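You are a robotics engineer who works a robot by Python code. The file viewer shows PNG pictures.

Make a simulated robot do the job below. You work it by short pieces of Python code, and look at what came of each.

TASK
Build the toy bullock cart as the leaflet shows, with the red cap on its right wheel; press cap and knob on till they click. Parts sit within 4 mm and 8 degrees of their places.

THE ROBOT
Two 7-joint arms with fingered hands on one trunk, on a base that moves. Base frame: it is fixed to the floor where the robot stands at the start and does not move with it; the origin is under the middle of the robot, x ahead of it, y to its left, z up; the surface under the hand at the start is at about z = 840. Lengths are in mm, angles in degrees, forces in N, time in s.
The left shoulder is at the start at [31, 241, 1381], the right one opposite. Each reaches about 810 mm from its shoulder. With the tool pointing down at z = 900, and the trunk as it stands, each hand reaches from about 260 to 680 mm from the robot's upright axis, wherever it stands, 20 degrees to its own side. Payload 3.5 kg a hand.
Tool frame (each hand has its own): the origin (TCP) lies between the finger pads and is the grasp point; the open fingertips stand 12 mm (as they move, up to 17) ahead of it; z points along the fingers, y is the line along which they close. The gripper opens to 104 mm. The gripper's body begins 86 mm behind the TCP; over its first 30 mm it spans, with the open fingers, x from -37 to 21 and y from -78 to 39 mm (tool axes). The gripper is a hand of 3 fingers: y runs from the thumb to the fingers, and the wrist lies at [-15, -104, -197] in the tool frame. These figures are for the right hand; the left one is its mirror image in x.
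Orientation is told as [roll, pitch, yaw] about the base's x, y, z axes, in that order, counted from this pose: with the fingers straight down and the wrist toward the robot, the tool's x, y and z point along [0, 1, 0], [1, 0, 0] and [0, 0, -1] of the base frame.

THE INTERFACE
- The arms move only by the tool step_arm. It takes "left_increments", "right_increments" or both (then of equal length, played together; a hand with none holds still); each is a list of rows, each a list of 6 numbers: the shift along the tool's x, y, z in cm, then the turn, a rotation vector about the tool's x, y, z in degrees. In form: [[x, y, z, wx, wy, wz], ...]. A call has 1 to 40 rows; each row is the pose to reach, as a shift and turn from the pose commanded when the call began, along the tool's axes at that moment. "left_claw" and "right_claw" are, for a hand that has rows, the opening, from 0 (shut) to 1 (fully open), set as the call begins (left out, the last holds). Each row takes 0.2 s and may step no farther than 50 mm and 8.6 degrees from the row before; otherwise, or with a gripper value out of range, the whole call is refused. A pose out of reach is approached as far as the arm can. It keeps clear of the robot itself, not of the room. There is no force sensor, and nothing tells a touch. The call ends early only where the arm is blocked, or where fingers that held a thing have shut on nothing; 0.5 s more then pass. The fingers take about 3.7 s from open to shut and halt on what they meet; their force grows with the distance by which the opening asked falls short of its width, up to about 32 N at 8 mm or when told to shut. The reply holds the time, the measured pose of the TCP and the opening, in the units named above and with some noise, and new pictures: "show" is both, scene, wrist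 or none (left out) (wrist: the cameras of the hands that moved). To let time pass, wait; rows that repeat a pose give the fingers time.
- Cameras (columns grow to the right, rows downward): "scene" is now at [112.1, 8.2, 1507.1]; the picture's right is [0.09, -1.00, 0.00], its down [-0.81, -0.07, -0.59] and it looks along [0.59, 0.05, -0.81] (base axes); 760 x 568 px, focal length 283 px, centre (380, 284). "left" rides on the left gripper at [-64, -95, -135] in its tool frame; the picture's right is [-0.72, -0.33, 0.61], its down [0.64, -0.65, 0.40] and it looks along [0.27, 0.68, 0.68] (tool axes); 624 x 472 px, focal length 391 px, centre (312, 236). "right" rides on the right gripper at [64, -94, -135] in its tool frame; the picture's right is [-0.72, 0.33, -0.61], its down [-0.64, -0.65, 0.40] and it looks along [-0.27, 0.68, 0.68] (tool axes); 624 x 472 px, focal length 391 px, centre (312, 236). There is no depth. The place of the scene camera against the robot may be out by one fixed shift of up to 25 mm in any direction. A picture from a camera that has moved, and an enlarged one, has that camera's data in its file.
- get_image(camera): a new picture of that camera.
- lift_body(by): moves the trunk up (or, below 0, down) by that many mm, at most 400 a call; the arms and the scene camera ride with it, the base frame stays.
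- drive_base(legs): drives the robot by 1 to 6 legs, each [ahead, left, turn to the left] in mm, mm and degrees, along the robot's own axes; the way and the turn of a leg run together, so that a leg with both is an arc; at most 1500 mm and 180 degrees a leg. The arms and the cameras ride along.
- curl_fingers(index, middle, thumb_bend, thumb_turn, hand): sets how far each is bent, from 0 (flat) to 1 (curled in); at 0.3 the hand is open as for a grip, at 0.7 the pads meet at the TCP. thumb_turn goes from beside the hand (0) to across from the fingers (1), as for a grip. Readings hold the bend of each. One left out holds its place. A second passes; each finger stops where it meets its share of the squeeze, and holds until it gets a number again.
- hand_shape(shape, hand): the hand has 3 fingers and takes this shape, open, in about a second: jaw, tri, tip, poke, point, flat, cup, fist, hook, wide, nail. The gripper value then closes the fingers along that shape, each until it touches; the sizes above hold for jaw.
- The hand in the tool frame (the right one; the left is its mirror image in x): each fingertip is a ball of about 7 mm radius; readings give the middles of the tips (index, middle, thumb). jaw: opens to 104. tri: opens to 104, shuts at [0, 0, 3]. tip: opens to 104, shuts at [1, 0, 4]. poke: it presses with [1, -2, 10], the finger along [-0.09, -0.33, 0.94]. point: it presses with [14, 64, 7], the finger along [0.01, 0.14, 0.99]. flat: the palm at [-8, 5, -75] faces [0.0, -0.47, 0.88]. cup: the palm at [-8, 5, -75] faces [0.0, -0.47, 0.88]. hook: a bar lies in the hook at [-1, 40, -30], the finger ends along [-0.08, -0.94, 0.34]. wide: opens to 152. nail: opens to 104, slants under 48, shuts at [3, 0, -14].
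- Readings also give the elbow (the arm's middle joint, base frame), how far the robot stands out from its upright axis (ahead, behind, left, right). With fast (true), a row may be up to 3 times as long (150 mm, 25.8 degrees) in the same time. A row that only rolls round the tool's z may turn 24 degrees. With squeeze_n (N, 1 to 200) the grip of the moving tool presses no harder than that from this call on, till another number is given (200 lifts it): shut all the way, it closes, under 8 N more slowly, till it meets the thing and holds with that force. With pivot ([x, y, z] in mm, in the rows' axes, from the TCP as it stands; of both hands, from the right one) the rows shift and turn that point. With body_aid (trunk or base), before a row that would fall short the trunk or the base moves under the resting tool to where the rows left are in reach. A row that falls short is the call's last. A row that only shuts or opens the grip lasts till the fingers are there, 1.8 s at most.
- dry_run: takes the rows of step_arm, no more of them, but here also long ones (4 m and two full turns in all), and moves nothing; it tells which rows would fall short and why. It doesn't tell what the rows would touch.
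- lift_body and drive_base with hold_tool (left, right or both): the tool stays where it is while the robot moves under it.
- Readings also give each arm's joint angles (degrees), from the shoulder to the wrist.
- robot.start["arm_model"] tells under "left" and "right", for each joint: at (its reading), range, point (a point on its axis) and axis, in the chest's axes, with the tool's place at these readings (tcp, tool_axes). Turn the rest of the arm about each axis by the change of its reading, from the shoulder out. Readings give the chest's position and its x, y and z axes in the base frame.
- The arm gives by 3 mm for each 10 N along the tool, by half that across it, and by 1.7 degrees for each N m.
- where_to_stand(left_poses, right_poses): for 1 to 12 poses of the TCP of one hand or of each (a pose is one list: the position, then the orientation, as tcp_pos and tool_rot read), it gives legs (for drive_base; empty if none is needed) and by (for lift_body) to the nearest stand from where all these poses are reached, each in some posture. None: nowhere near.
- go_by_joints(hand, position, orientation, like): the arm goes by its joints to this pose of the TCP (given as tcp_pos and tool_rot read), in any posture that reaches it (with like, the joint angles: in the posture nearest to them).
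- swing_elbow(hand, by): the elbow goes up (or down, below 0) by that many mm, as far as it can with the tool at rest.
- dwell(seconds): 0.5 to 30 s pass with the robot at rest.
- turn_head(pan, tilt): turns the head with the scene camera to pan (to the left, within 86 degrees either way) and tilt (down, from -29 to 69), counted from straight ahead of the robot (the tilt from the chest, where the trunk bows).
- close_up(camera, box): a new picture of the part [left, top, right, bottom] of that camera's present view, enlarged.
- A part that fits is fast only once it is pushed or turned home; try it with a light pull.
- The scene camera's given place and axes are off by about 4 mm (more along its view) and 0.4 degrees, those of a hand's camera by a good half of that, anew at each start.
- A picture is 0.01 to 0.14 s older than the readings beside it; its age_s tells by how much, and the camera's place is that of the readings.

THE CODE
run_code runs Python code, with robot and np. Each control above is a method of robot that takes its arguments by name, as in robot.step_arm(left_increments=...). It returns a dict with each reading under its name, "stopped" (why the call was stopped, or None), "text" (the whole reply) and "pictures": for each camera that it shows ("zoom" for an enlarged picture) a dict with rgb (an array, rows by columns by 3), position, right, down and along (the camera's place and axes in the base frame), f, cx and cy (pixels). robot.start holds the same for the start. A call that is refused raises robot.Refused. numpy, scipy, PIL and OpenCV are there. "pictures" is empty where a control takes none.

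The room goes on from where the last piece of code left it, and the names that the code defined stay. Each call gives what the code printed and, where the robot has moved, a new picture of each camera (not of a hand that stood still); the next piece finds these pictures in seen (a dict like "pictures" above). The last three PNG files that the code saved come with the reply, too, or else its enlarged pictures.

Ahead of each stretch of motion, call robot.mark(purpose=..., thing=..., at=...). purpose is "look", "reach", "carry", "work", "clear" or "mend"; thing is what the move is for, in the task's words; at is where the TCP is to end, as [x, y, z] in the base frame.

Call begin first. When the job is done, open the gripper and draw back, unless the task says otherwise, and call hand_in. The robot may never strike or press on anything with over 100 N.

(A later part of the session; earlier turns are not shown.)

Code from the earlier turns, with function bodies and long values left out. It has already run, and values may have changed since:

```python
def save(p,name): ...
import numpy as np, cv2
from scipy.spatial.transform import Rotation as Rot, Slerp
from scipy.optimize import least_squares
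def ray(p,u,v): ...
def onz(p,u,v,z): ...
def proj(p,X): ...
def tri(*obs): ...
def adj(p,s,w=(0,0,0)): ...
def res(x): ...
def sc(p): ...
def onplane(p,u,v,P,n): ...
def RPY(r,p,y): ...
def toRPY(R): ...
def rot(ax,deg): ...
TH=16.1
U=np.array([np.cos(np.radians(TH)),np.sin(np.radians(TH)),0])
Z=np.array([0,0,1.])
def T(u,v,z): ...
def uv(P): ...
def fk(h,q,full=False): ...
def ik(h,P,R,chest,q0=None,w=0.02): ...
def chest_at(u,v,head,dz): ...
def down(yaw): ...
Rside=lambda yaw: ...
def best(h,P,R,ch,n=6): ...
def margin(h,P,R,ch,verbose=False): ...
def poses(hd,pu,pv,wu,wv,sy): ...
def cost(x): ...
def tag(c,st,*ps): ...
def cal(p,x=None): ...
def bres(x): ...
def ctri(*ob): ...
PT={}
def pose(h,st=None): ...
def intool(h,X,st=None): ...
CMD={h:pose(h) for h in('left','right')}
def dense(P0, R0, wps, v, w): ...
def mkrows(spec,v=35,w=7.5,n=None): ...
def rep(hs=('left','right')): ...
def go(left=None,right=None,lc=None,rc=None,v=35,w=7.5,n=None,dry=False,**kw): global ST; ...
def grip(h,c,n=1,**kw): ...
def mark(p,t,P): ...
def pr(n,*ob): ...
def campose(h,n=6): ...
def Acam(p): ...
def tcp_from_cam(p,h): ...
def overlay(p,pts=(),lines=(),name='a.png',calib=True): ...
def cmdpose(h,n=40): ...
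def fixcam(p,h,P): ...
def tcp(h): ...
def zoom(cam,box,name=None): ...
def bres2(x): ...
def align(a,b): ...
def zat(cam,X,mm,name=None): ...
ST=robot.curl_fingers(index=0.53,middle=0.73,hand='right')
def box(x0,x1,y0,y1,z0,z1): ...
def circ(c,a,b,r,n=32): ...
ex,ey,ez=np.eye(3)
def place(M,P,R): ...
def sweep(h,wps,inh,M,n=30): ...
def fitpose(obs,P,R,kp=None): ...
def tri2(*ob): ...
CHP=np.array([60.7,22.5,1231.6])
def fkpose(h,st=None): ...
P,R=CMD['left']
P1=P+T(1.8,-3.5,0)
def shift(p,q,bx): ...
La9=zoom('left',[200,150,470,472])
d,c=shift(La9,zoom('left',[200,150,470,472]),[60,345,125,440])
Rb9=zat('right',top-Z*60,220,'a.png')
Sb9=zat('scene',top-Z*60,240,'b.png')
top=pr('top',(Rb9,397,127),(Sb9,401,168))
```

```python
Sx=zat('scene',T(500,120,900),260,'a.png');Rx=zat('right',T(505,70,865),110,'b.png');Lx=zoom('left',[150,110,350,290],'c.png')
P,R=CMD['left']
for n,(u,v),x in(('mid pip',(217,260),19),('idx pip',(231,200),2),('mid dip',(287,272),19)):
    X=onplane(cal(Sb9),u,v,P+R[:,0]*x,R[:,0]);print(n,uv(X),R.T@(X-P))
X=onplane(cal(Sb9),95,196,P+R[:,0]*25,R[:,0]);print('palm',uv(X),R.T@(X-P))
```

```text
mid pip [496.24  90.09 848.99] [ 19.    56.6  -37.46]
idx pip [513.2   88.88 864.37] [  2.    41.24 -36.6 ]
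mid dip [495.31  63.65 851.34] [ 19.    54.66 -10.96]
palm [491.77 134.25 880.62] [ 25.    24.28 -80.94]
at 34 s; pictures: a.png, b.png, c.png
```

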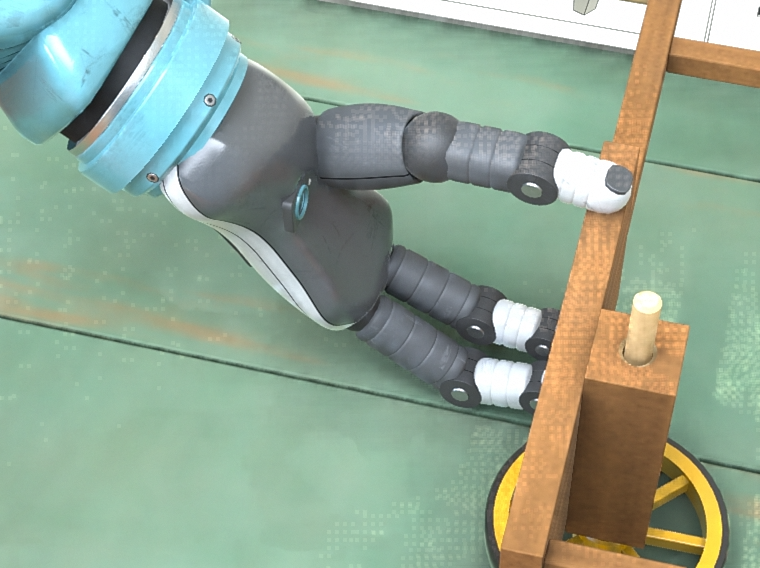

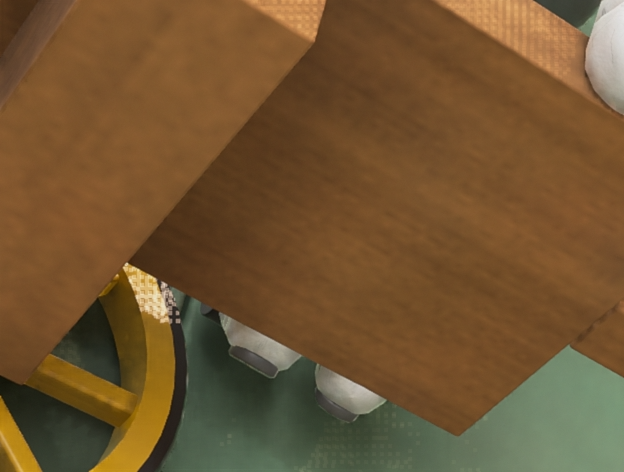

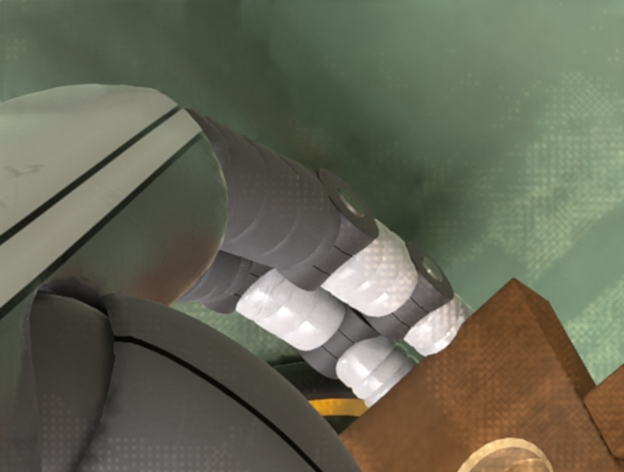

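```python
P,R=CMD['left'];PIV=T(452.6,18.7,840);RT=rot(U,5.5)
def tl(X,a=5.5): return PIV+rot(U,a)@(X-PIV)
Pa=np.r_[P[:2],907.3];Pb=np.r_[P[:2],902.9]
mark('work','cart body onto axle',tl(Pb))
go(left=[(tl(Pa,2.5),rot(U,2.5)@R),(tl(Pb),RT@R)],w=1.5)
print(uv(fkpose('left')[0]),uv(CMD['left'][0]),shift(La9,zoom('left',[200,150,470,472]),[60,345,125,440]))
Rb9=zat('right',top-Z*60,220,'a.png');Sb9=zat('scene',top-Z*60,240,'b.png')
```

```text
t 35.5 stopped None
left uvz [514.   46.5 905.8] rpy_t [ 3.2 85.3 91.3] err [ 0.1 -0.2 -0.1] [0.1 0.1 0.1] gap 69.5 
   tips [[-5.1, 44.7, 3.7], [11.0, 44.9, 3.5], [0.1, -43.6, 2.1]] q [43.2, 13.1, -35.7, 74.3, 75.7, -81.9, 110.3] elbow [ 238.  327. 1008.]
["left joints allow a turn about the tool's z of: [140.0, -40.0]"]
[513.07  46.24 905.52] [513.93  46.69 905.89] (array([ 1, -1]), 0.96)
at 36 s; pictures: scene, left, a.png, b.png
```

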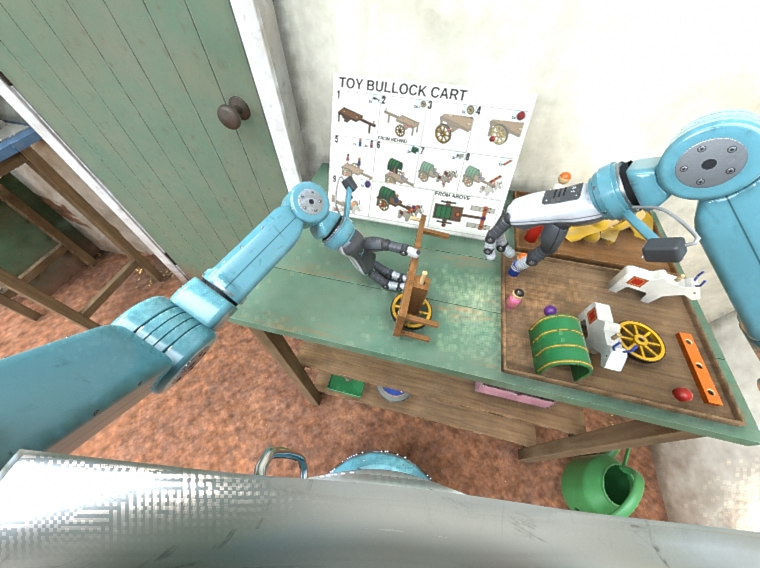

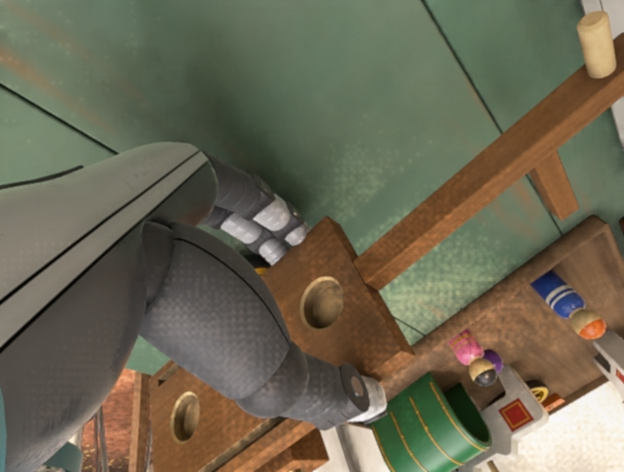

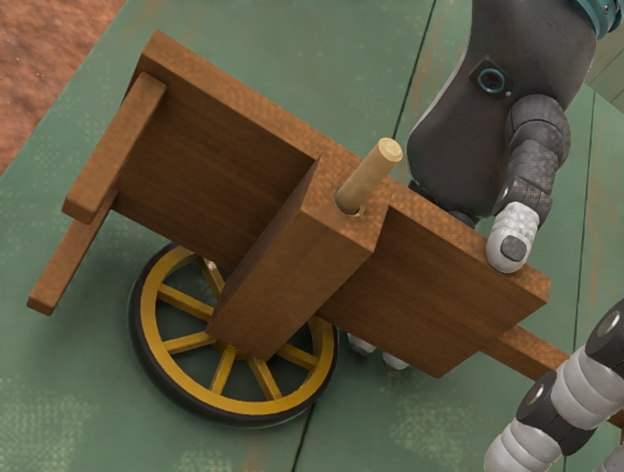

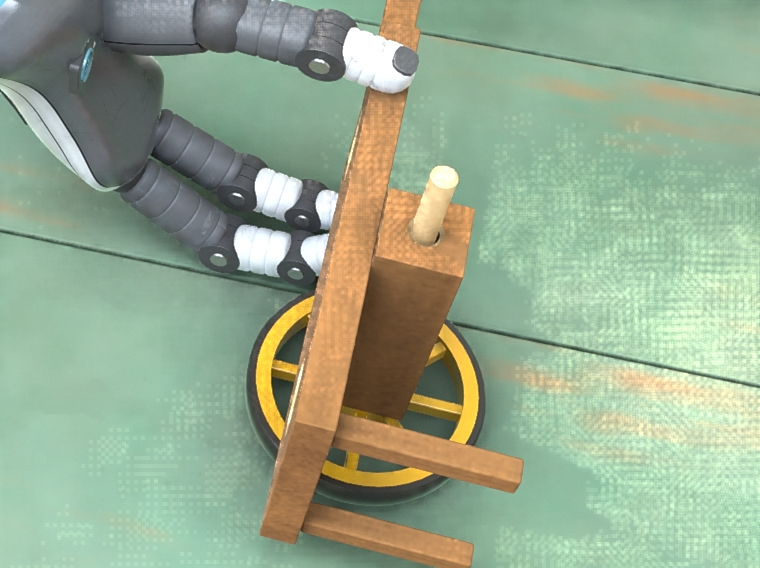

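```python
top=pr('top',(Rb9,390.5,149.5),(Sb9,445,176))
a=pr('bFR',(Rb9,373,254),(Sb9,476,209));b=pr('bRR',(Rb9,301,210),(Sb9,463,279));c=pr('bRdeck',(Rb9,321,154),(Sb9,375,256));d=pr('bRL',(Rb9,205,331),(Sb9,403,421))
AXD=(b-d)/np.linalg.norm(b-d);print(uv(AXD)*57.3,'out',(top-(a+c)/2)@AXD,uv((a+c)/2))
Rg=down(10);Pg=np.r_[PT['wheel2'][:2],856.7]+1.5*Rg[:,0]
mark('reach','second wheel',Pg)
go(right=[(T(483,-345,985),down(18)),(Pg+Z*85,Rg),(Pg+Z*30,Rg,25)],rc=0.93)
Ra=zoom('right',[170,190,440,460],'a.png');Sa_=zat('scene',Pg,170,'b.png')
```

```text
top base [429.3 141.1 977.1] uvz [451.6  16.6 977.1] [0.0, 0.0]
bFR base [445.3 133.7 947.7] uvz [464.9   5.  947.7] [0.1, 0.1]
bRR base [420.4 127.2 947.5] uvz [439.2   5.6 947.5] [0.5, 0.5]
bRdeck base [413.7 152.5 948.5] uvz [439.7  31.8 948.5] [0.3, 0.3]
bRL base [418.7 134.6 857.9] uvz [439.6  13.2 857.9] [0.5, 0.5]
[-0.3  -4.85 57.09] out 29.074228999931382 [452.3   18.39 948.1 ]
t 38.5 stopped None
right uvz [ 482.8 -389.9  884.5] rpy_t [ 0.1 -0.2 10.2] err [ 1.1  0.7 -2.2] [ 0.1 -0.2  0.2] gap 94.1 
   tips [[6.7, 55.2, 2.8], [-10.5, 56.7, 3.3], [-0.6, -56.5, 3.1]] q [-13.9, 49.0, 21.2, 115.0, 50.8, -64.6, 4.1] elbow [ 111. -470. 1043.]
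["right joints allow a turn about the tool's z of: [240.0, -190.0]"]
at 39 s; pictures: scene, right, a.png, b.png
```

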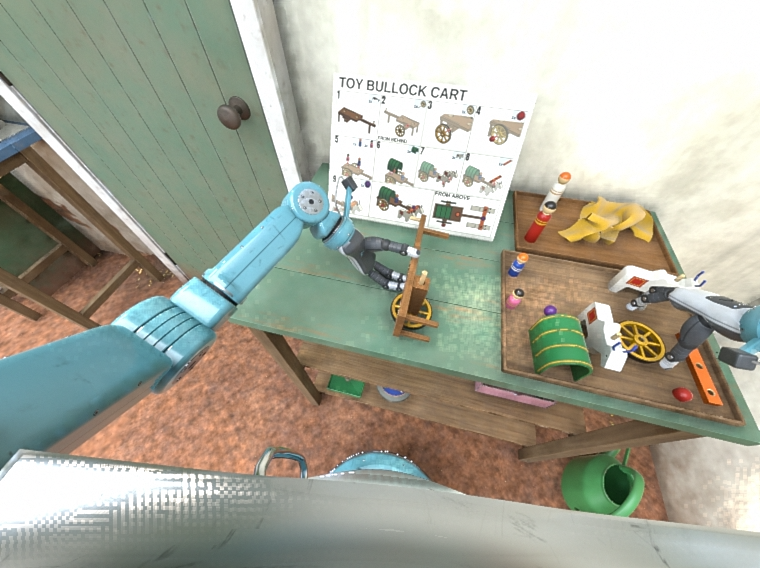

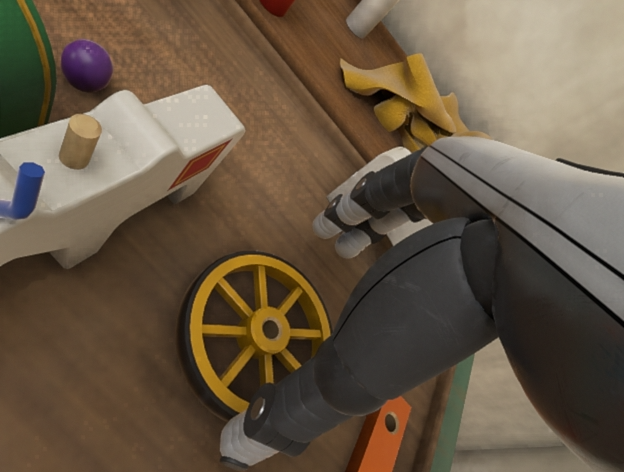

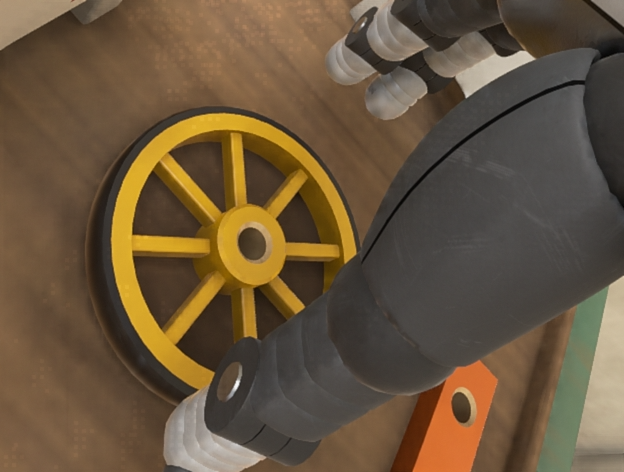

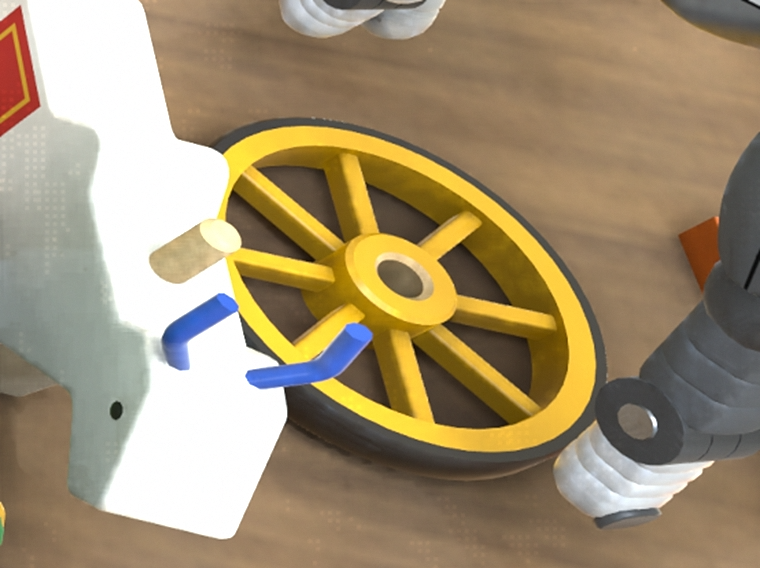

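```python
w2=pr('hub',(Ra,254,243),(Sa_,404,276));print(uv(fkpose('right')[0]),uv(CMD['right'][0]),uv(tcp_from_cam({**Ra,'position':Ra['given']},'right')[0]))
print(uv(onz(cal(Ra),464,407,854.8)),uv(PT['y1']))
RB_=zoom('right',[0,30,290,290],'a.png');SB_=zat('scene',T(455,-302,890),190,'b.png')
```

```text
hub base [ 571.3 -243.1  861.6] uvz [ 481.5 -392.   861.6] [0.2, 0.2]
[ 483.39 -391.11  884.5 ] [ 481.74 -390.62  886.7 ] [ 482.76 -388.33  885.18]
[ 500.82 -482.1   854.8 ] [ 501.06 -482.06  854.81]
at 39 s; pictures: a.png, b.png
```

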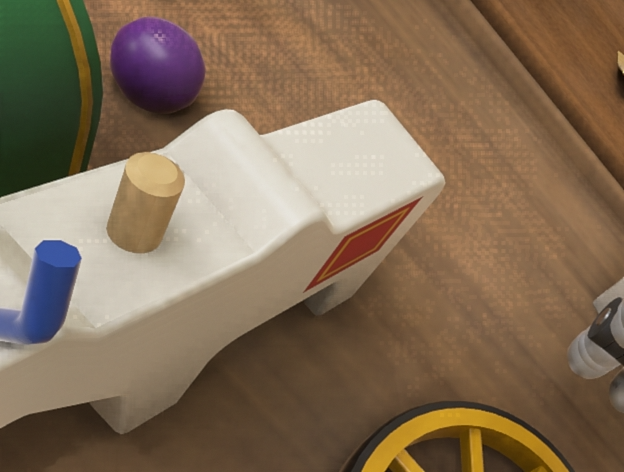

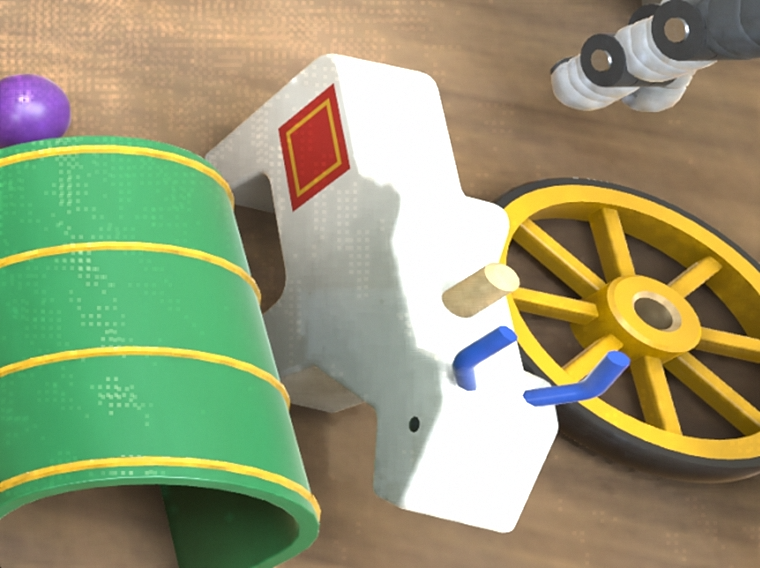

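```python
PT['pegB']=pr('pegB',(RB_,155,172),(SB_,502,277));pr('pegBbase',(RB_,136,230),(SB_,461,302));pr('horn',(RB_,57,254),(SB_,619,358));BRr=pr('rearR',(RB_,376,100),(SB_,330,55));BRl=pr('rearL',(RB_,444,180),(SB_,433,76));pr('hump',(RB_,326,216),(SB_,503,207));pr('humpbase',(RB_,331,233),(SB_,464,196))
print(uv(CMD['right'][0]),toRPY(rot(Z,-TH)@CMD['right'][1]));CMD['right']=cmdpose('right');print(uv(CMD['right'][0]),toRPY(rot(Z,-TH)@CMD['right'][1]))
Pg=np.r_[w2[:2],857.6]+1.5*Rg[:,0]
go(right=[(Pg,Rg,12)])
print(uv(fkpose('right')[0]))
grip('right',0,squeeze_n=18)
Ra=zoom('right',[170,190,440,460],'a.png');Sa_=zat('scene',Pg,170,'b.png')
```

```text
pegB base [ 505.1 -168.5  928. ] uvz [ 438.6 -301.9  928. ] [0.0, 0.0]
pegBbase base [ 505.4 -168.7  913.8] uvz [ 438.8 -302.2  913.8] [0.1, 0.1]
horn base [ 485.5 -184.9  940.1] uvz [ 415.2 -312.2  940.1] [0.2, 0.2]
rearR base [ 573.3 -139.   904.3] uvz [ 512.3 -292.5  904.3] [0.4, 0.4]
rearL base [ 578.4 -162.4  905.4] uvz [ 510.7 -316.4  905.4] [0.4, 0.4]
hump base [ 534.2 -173.5  917.8] uvz [ 465.1 -314.8  917.8] [0.2, 0.2]
humpbase base [ 542.1 -171.1  906.8] uvz [ 473.4 -314.7  906.8] [0.7, 0.7]
[ 481.74 -390.62  886.7 ] [ 0.  0. 10.]
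[ 482.02 -390.54  885.81] [0.1  0.01 9.71]
t 39.7 stopped None
right uvz [ 480.9 -390.1  857.9] rpy_t [ 0.1 -0.2 10.2] err [-0.4  0.5  0.3] [ 0.1 -0.2  0.2] gap 94.1 
   tips [[6.7, 55.2, 2.8], [-10.5, 56.7, 3.3], [-0.6, -56.5, 3.1]] q [-14.3, 46.9, 18.8, 112.5, 48.8, -61.0, 2.3] elbow [ 104. -461. 1036.]
["right joints allow a turn about the tool's z of: [240.0, -180.0]"]
[ 481.36 -390.46  857.93]
t 41.2 stopped None
right uvz [ 481.1 -390.1  858.2] rpy_t [ 0.  -0.2 10.2] err [-0.2  0.5  0.6] [ 0.  -0.2  0.2] gap 77.2 
   tips [[5.2, 45.1, 3.3], [-10.6, 44.7, 4.5], [-0.1, -47.0, 3.0]] q [-14.3, 46.9, 18.8, 112.5, 48.8, -61.0, 2.4] elbow [ 104. -461. 1036.]
["right joints allow a turn about the tool's z of: [240.0, -180.0]"]
at 41 s; pictures: scene, right, a.png, b.png
```

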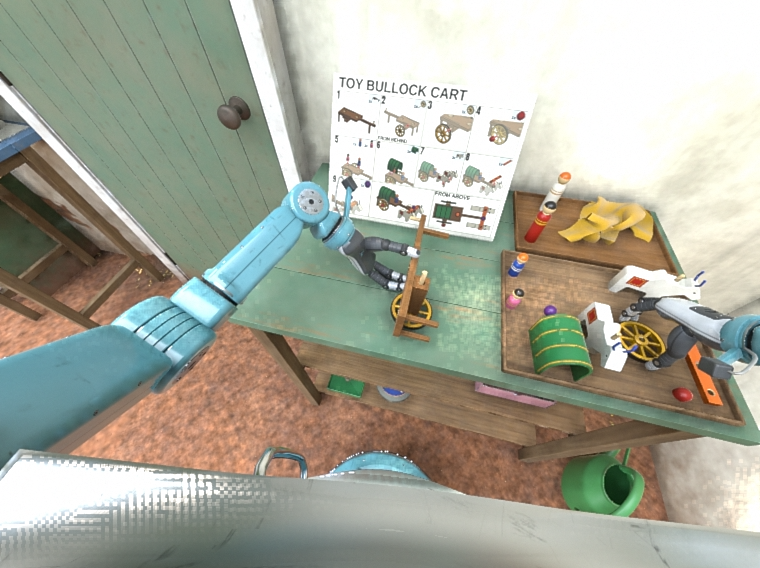

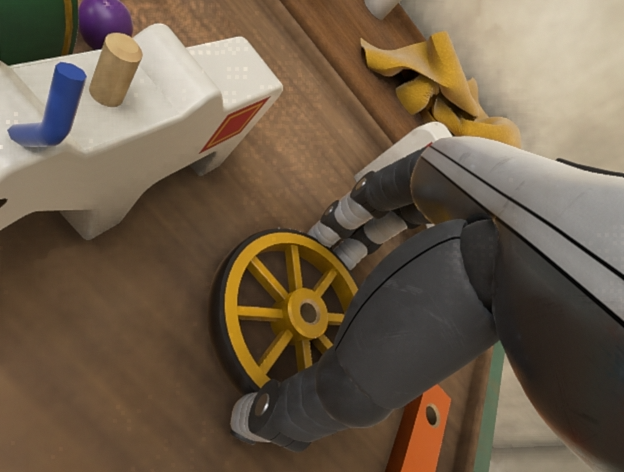

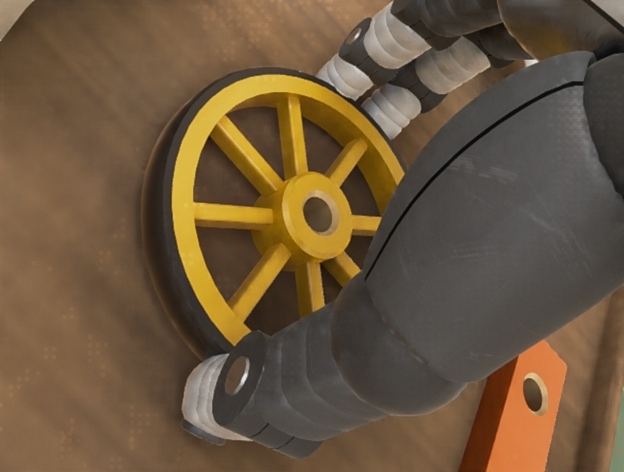

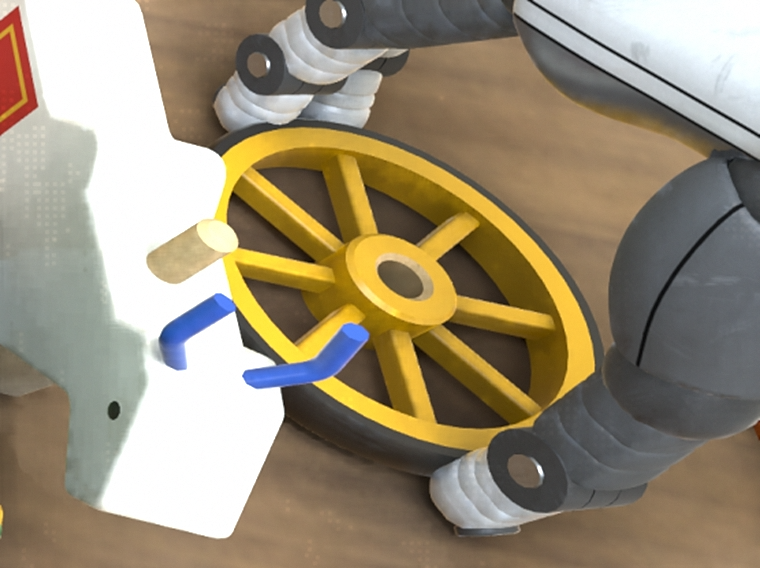

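```python
P,R=CMD['right'];hub=pr('hub',(Ra,321,213),(Sa_,404,276));hubT=R.T@(hub-tcp('right'));print(hubT);RaW=Ra
AXD=rot(U,5.2)@Z;top=T(451.8,16.2,977.3)
Rp=rot(U,5.2)@down(85);Ph=top+AXD*23-Rp@hubT
mark('carry','second wheel',Ph-AXD*35)
path=[(P+T(0,-5,50),R,20),(T(482,-385,975),down(12)),(T(475,-300,1000),down(28)),(Ph+T(0,-60,25),rot(U,4)@down(78)),(Ph+Z*12,Rp,25),(Ph,Rp,10)]
go(right=path)
Ra=zoom('right',[170,190,440,460],'a.png');Sa_=zat('scene',top+Z*10,150,'b.png');La_=zat('left',top,150,'c.png')
```

```text
hub base [ 571.6 -243.6  861.7] uvz [ 481.6 -392.6  861.7] [0.3, 0.3]
[-2.11 -0.11 -3.9 ]
t 45.4 stopped None
right uvz [446.2  13.9 996.3] rpy_t [ 0.6 -5.3 85.4] err [-3.5 -0.8 -0. ] [0.1 0.1 0.4] gap 77.1 
   tips [[5.2, 45.1, 3.3], [-10.6, 44.7, 4.5], [-1.5, -46.8, 2.9]] q [49.7, 27.2, -40.8, 115.0, 69.5, -82.7, -14.9] elbow [ 340. -322. 1044.]
["right joints allow a turn about the tool's z of: [80.0, -170.0]"]
at 45 s; pictures: scene, right, a.png, b.png, c.png
```

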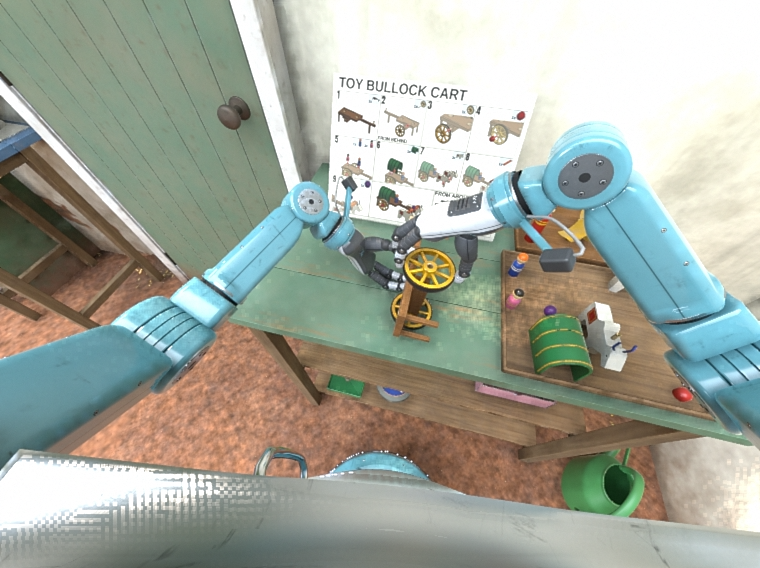

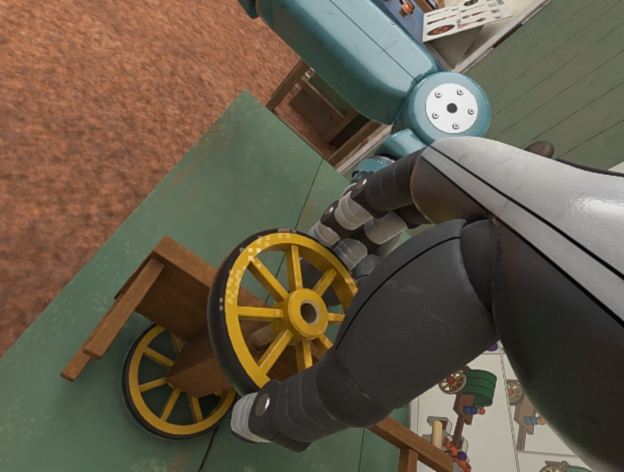

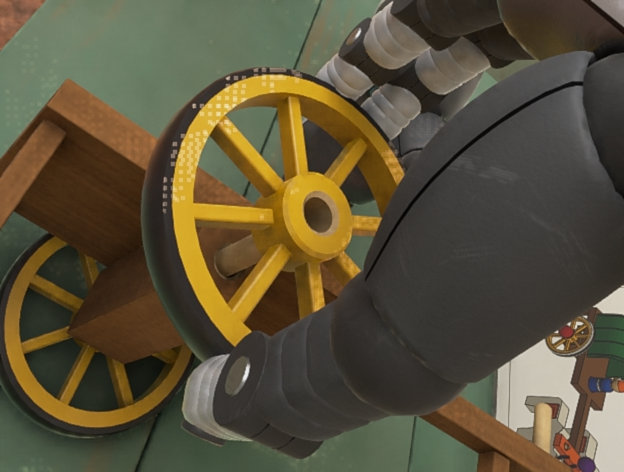

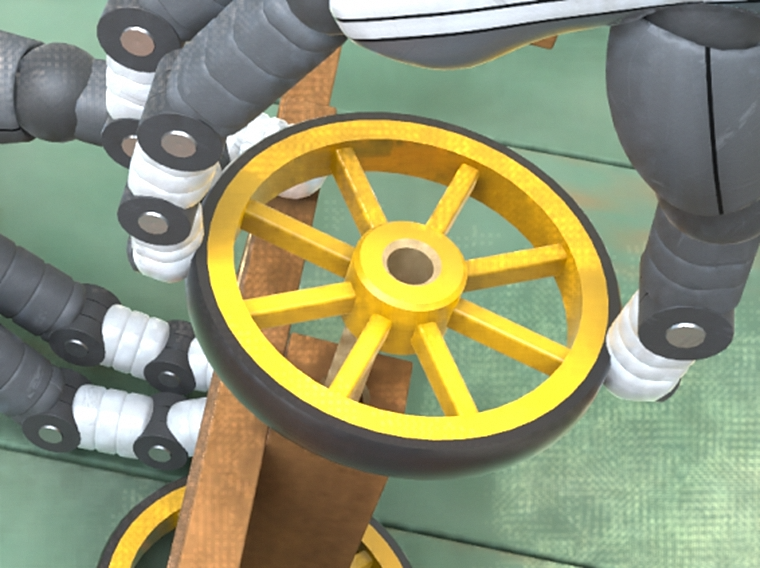

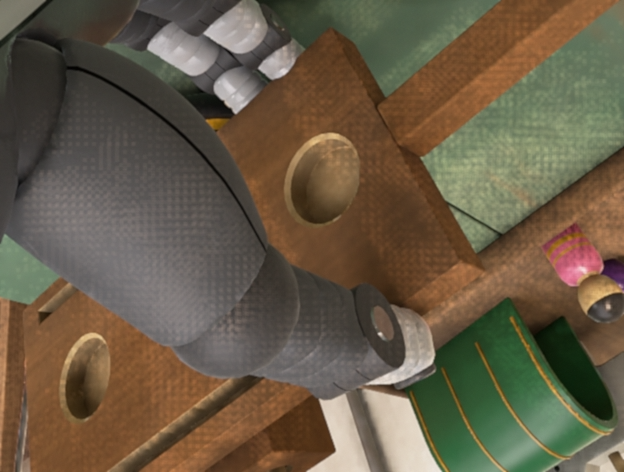

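```python
hub=pr('hub',(Ra,321,212.5),(Sa_,411,261.5));print('want',uv(top+AXD*23),'fk',uv(fkpose('right')[0]),uv(CMD['right'][0]))
pr('dRRt',(Ra,67,79),(Sb9,297,424));pr('dRRt old',(Rb9,156,29),(Sb9,297,424))
pr('bFR',(Ra,124,363),(Sa_,412,361));pr('bRL',(Ra,68,333),(Sb9,403,421))
overlay(Ra,[top,top+AXD*23,top-AXD*29,a,b,c,d],[[top-AXD*29,top+AXD*23]],'a.png');overlay(Sa_,[top,top+AXD*23,top-AXD*29,a,b,c],[[top-AXD*29,top+AXD*23]],'b.png')
```

```text
hub base [ 426.7  135.3 1001.4] uvz [ 447.5   11.6 1001.4] [0.3, 0.3]
want [ 451.8    14.12 1000.21] fk [446.6   13.56 996.72] [449.71  14.76 996.35]
dRRt base [355.6 149.  944.1] uvz [382.9  44.5 944.1] [1.1, 1.1]
dRRt old base [355.2 148.5 944.4] uvz [382.4  44.2 944.4] [0.7, 0.7]
bFR base [434.1 120.  944.2] uvz [450.4  -5.1 944.2] [17.5, 17.5]
bRL base [419.5 135.2 857.3] uvz [440.5  13.6 857.3] [1.1, 1.1]
at 45 s; pictures: a.png, b.png
```

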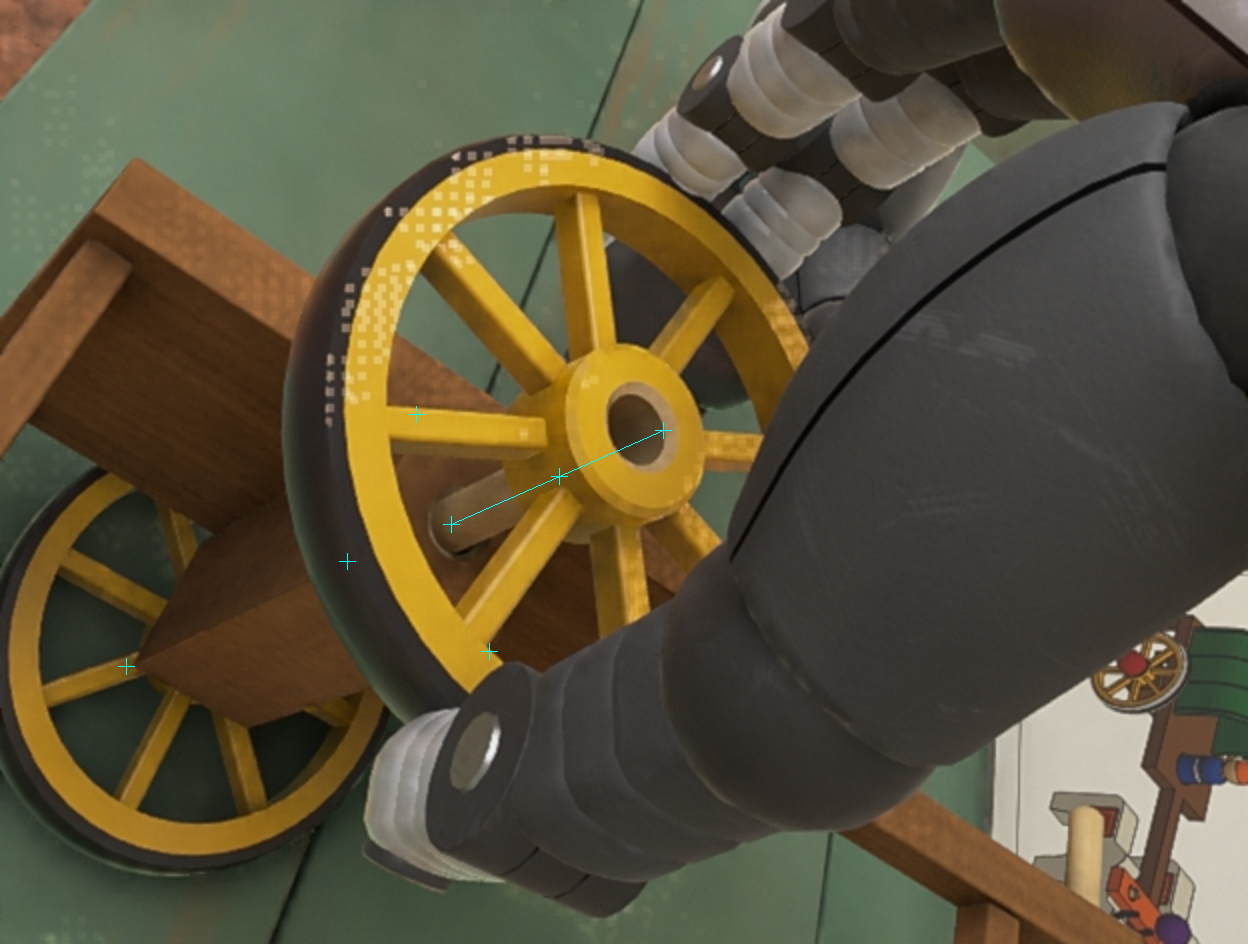

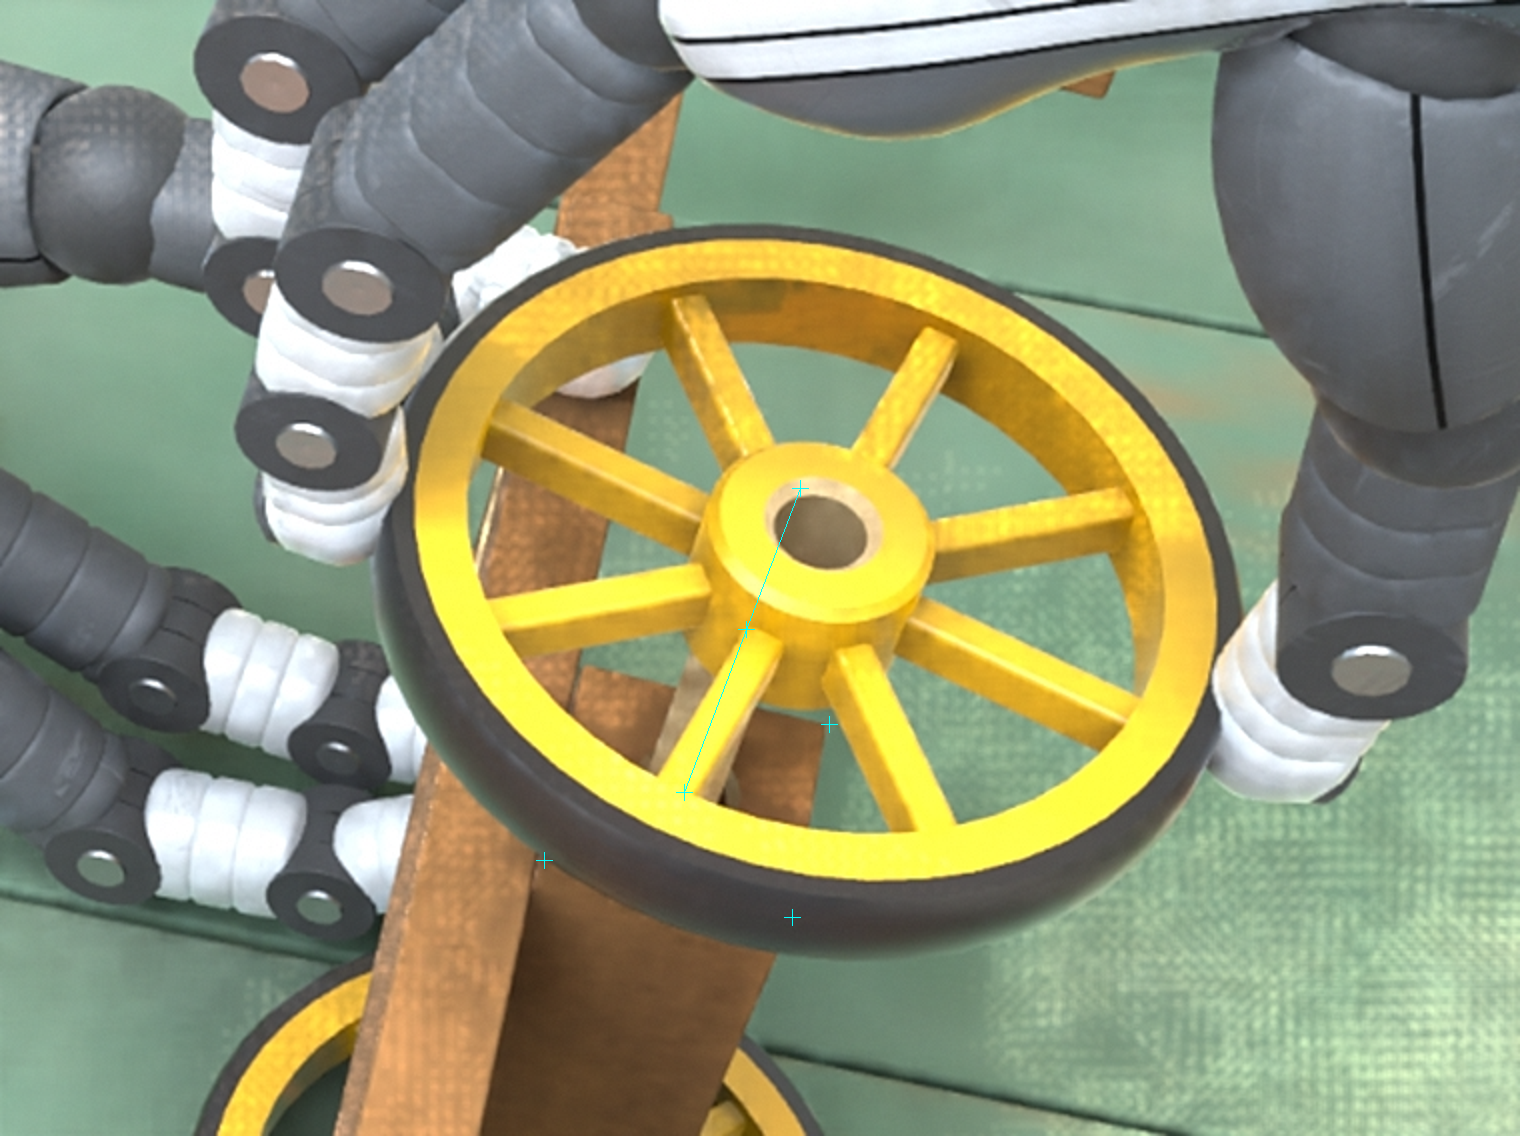

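```python
def resync(h):
    F=fkpose(h)[0];P,R=pose(h);CMD[h]=(0.7*F+0.3*P,Slerp([0,1],Rot.from_matrix([CMD[h][1],R]))(0.8).as_matrix())
resync('right');P,R=CMD['right'];P1=P+T(4.4,2.6,0)
mark('work','second wheel onto axle',P1-AXD*36)
go(right=[(P1-AXD*3,R,6),(P1-AXD*13,R,5)])
d_,c_=shift(Ra,zoom('right',[170,190,440,460]),[280,170,355,260]);print(d_,c_)
if np.abs(d_).max()<5:
    go(right=[(P1-AXD*35.8,R,8)]);print(shift(Ra,zoom('right',[170,190,440,460]),[280,170,355,260]))
Rb=zoom('right',[170,190,440,460],'a.png');Sb_=zat('scene',top,150,'b.png')
```

```text
t 46.7 stopped None
right uvz [450.9  18.6 984.9] rpy_t [ 0.5 -5.3 85.3] err [0.1 1.1 1.3] [ 0.  -0.1 -0. ] gap 77.1 
   tips [[5.2, 45.1, 3.3], [-10.6, 44.7, 4.5], [-1.5, -46.8, 2.9]] q [48.9, 26.6, -41.7, 113.2, 68.4, -81.3, -16.5] elbow [ 335. -319. 1040.]
["right joints allow a turn about the tool's z of: [80.0, -170.0]"]
[0 0] 0.99
t 48.0 stopped None
right uvz [450.8  18.2 960.6] rpy_t [ 0.5 -5.3 85.3] err [-0.  -1.3 -0.3] [ 0.  -0.1 -0. ] gap 77.1 
   tips [[5.2, 45.1, 3.3], [-10.6, 44.7, 4.5], [-1.5, -46.8, 2.9]] q [46.3, 26.8, -42.9, 111.8, 66.6, -78.5, -18.8] elbow [ 326. -322. 1032.]
["right joints allow a turn about the tool's z of: [80.0, -170.0]"]
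(array([0, 0]), 0.56)
at 48 s; pictures: scene, right, a.png, b.png
```

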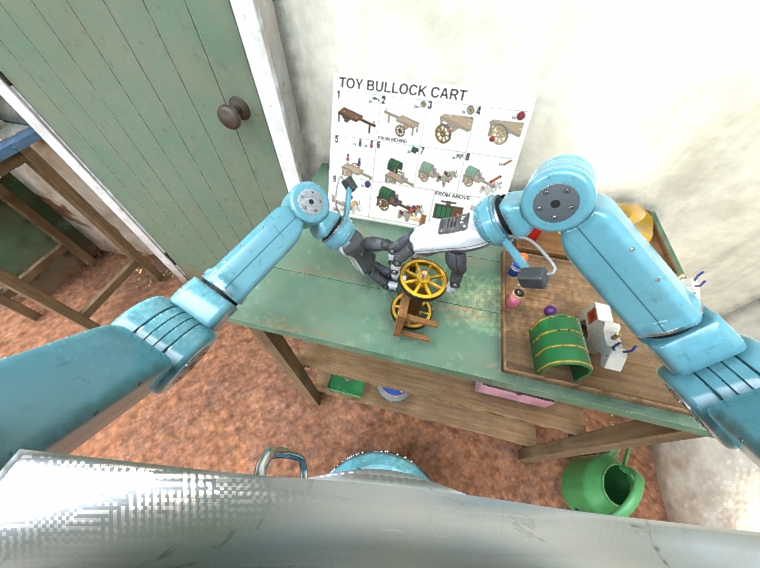

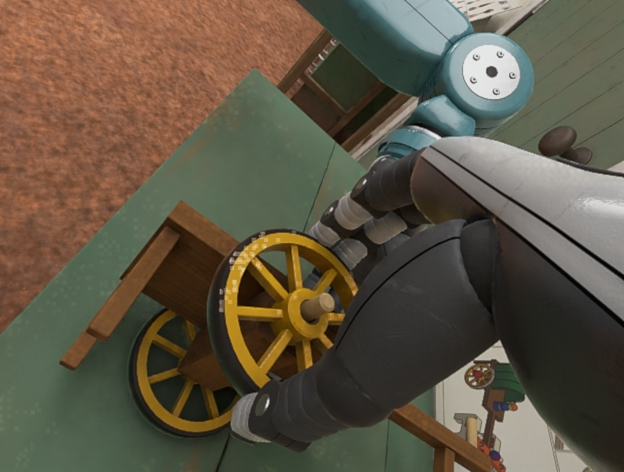

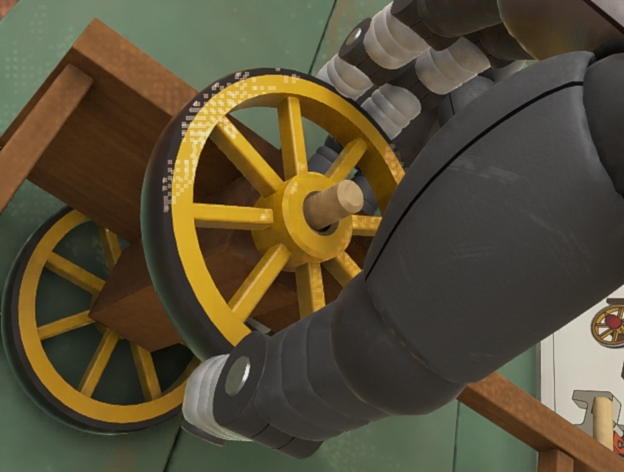

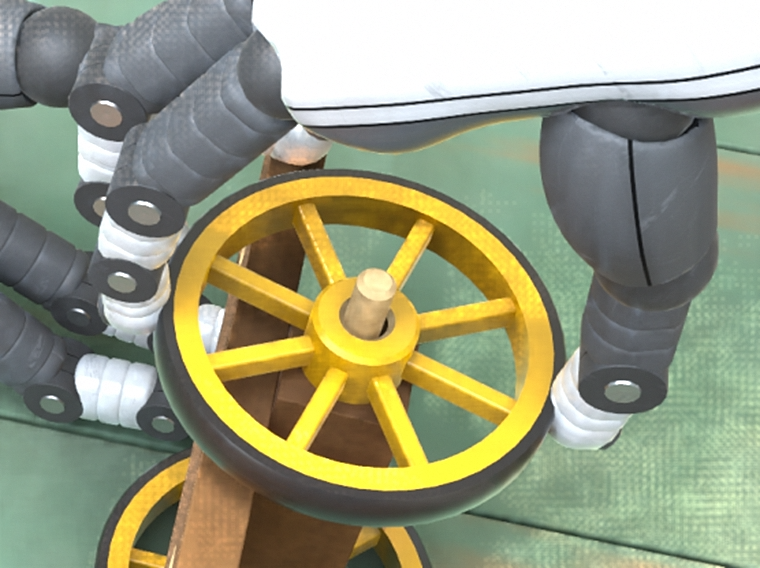

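```python
pr('top',(Rb,351,195.5),(Sb_,376,282));pr('hub',(Rb,321,212.5),(Sb_,366,318))
P,R=CMD['right']
mark('clear','second wheel',P+AXD*40)
grip('right',0.88)
go(right=[(P+AXD*36,R,20),(P+T(0,-70,52),down(82))])
Rb=zat('right',top,150,'c.png');Sb_=zat('scene',top,150)
Rg=down(68);Pg=np.r_[PT['red'][:2],857]+2*Rg[:,0]
mark('reach','red cap',Pg)
go(right=[(T(410,-340,1000),down(70)),(Pg+T(0,0,115),Rg),(Pg+Z*32,Rg,25)],rc=0.31)
Ra=zoom('right',[200,250,380,420],'a.png');Sa_=zat('scene',Pg+Z*10,150,'b.png')
```

```text
top base [429.2 141.6 977.5] uvz [451.7  17.  977.5] [0.2, 0.2]
hub base [429.3 142.1 965.6] uvz [451.9  17.5 965.6] [0.0, 0.0]
t 49.2 stopped None
right uvz [450.7  18.1 960.5] rpy_t [ 0.5 -5.3 85.3] err [-0.2 -1.4 -0.4] [ 0.  -0.1 -0. ] gap 89.7 
   tips [[6.6, 53.1, 4.1], [-10.9, 53.5, 3.8], [-0.2, -54.6, 3.0]] q [46.3, 26.8, -42.9, 111.8, 66.6, -78.6, -18.8] elbow [ 326. -322. 1032.]
["right joints allow a turn about the tool's z of: [80.0, -170.0]"]
t 50.6 stopped None
right uvz [ 451.3  -49.2 1012.6] rpy_t [-0.2 -0.1 82.1] err [ 0.4  1.3 -0.3] [ 0.1 -0.2  0.1] gap 89.7 
   tips [[6.6, 53.1, 4.1], [-10.9, 53.5, 3.8], [0.4, -53.1, 3.1]] q [50.8, 35.5, -36.9, 119.4, 74.0, -87.8, -12.8] elbow [ 332. -363. 1061.]
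["right joints allow a turn about the tool's z of: [150.0, -180.0]"]
t 54.2 stopped None
right uvz [ 394.9 -434.6  887.9] rpy_t [-0.4 -0.1 67.9] err [ 1.2  1.8 -1.1] [-0.1 -0.4 -0.1] gap 33.1 
   tips [[6.8, 23.4, 4.1], [-10.9, 23.1, 3.5], [-0.1, -23.4, 2.3]] q [-19.4, 50.7, 36.2, 98.7, 91.4, -87.7, -73.0] elbow [  92. -480. 1058.]
["right joints allow a turn about the tool's z of: [330.0, -130.0]"]
at 54 s; pictures: scene, right, c.png, a.png, b.png
```

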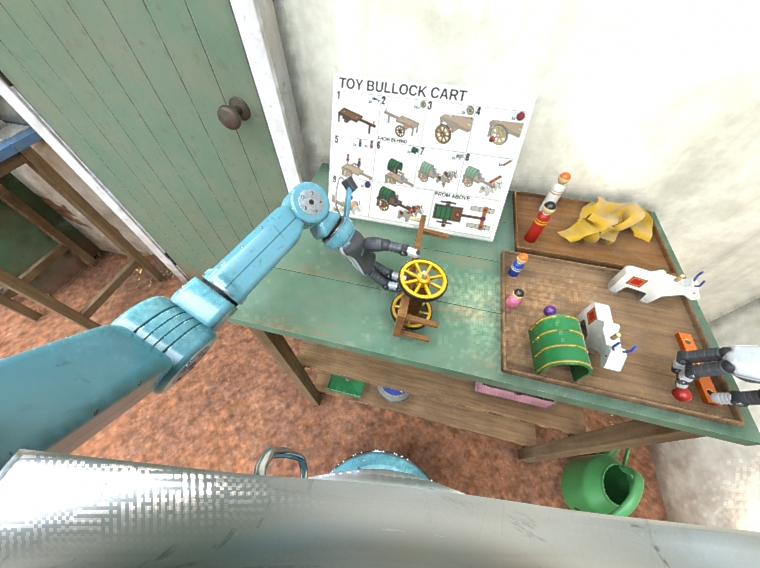

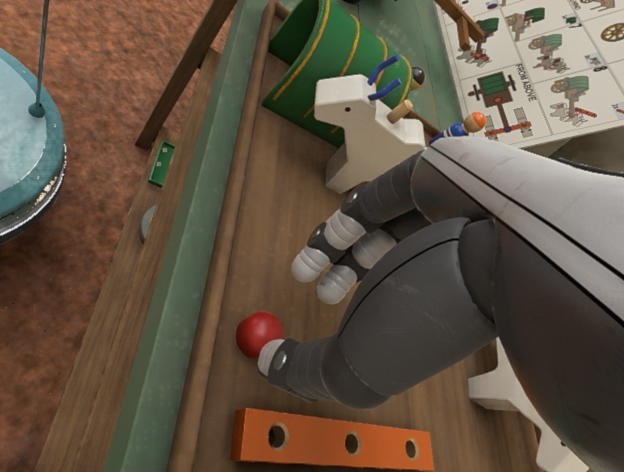

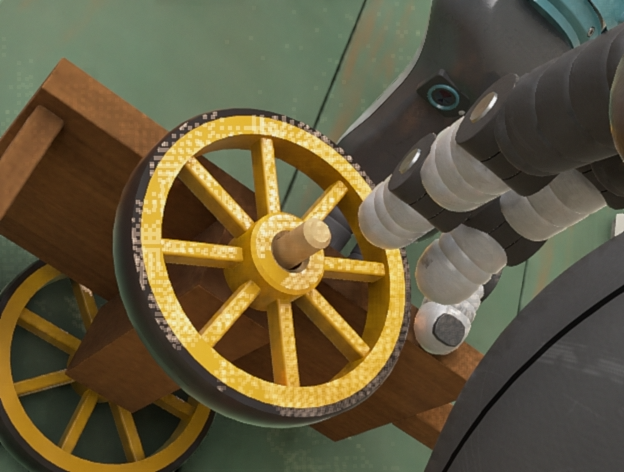

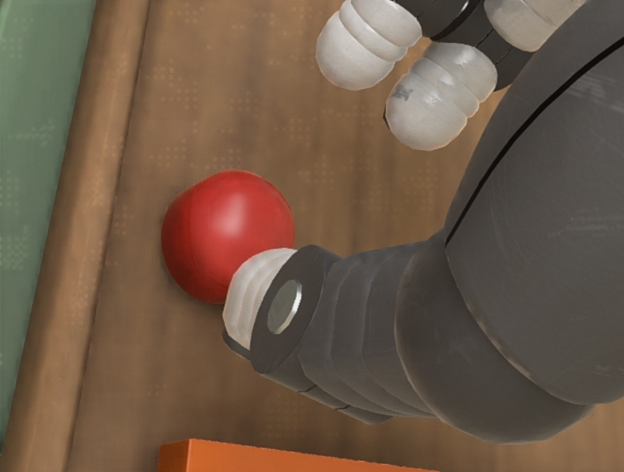

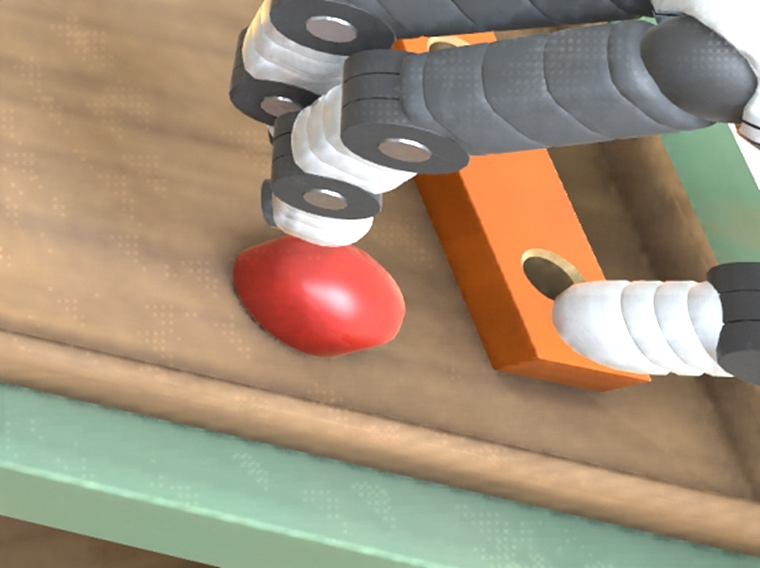

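```python
RaC=Ra;SaC=Sa_
top=pr('top',(Rb,318,234),(Sb_,376,282))
outl=[(Ra,[(162,232),(166,208),(190,187),(215,174),(236,170),(262,178),(284,199),(294,226),(170,272),(190,295),(212,303)]),(Sa_,[(233,270),(244,249),(280,238),(372,255),(396,280),(405,310),(394,339),(360,351),(325,357),(290,346),(258,322),(238,295)])]
def fitrev(outl,c0,prof,free):
    # body of revolution, upright; prof: list of (r,z); fits centre and the listed profile entries to outline points
    from scipy.spatial import ConvexHull
    prof=np.array(prof,float);cams=[cal(p) for p,_ in outl]
    def model(x):
        pf=prof.copy()
        for k,(i,j) in enumerate(free): pf[i,j]+=x[2+k]
        return pf,np.concatenate([circ([c0[0]+x[0],c0[1]+x[1],z],ex,ey,r,48) for r,z in pf])
    def f(x):
        pf,X=model(x);out=[]
        for q,(_,px) in zip(cams,outl):
            H=ConvexHull(proj(q,X)).equations;sc_=((c0-q['position'])@q['along'])/q['f']
            out+=list((np.array(px)@H[:,:2].T+H[:,2]).max(1)*sc_)
        return np.r_[out,x[2:]*0.05]
    s=least_squares(f,np.zeros(2+len(free)),diff_step=None,x_scale=1.0);pf,X=model(s.x)
    print('res',np.abs(s.fun).max().round(2),pf.round(1).tolist());return np.r_[c0[:2]+s.x[:2],0],pf
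cc,pf=fitrev(outl,PT['red'],[(10,844.7),(11,853),(9.5,858),(6,862)],[(0,0),(1,0),(1,1),(2,0),(3,0),(3,1)]);print(uv(cc),uv(fkpose('right')[0]),uv(CMD['right'][0]))
overlay(Ra,[],[circ(cc+Z*z,ex,ey,r) for r,z in pf],'a.png')
print('rim',uv(onz(cal(Ra),120,170,852)),'yoke',uv(onz(cal(Ra),300,452,854.8)),uv(onz(cal(Ra),159,446,844.7)),uv(onz(cal(Ra),191,439,854.8)))
```

```text
top base [430.3 142.  976.5] uvz [452.8  17.1 976.5] [0.1, 0.1]
res 1.19 [[10.1, 844.7], [11.6, 853.5], [10.3, 858.0], [7.8, 861.2]]
[ 395.71 -437.92    0.  ] [ 394.12 -435.31  887.65] [ 393.67 -436.42  889.  ]
rim [ 372.34 -431.3   852.  ] yoke [ 411.57 -471.93  854.8 ] [ 390.28 -472.48  844.7 ] [ 390.5  -472.37  854.8 ]
at 54 s; pictures: a.png
```

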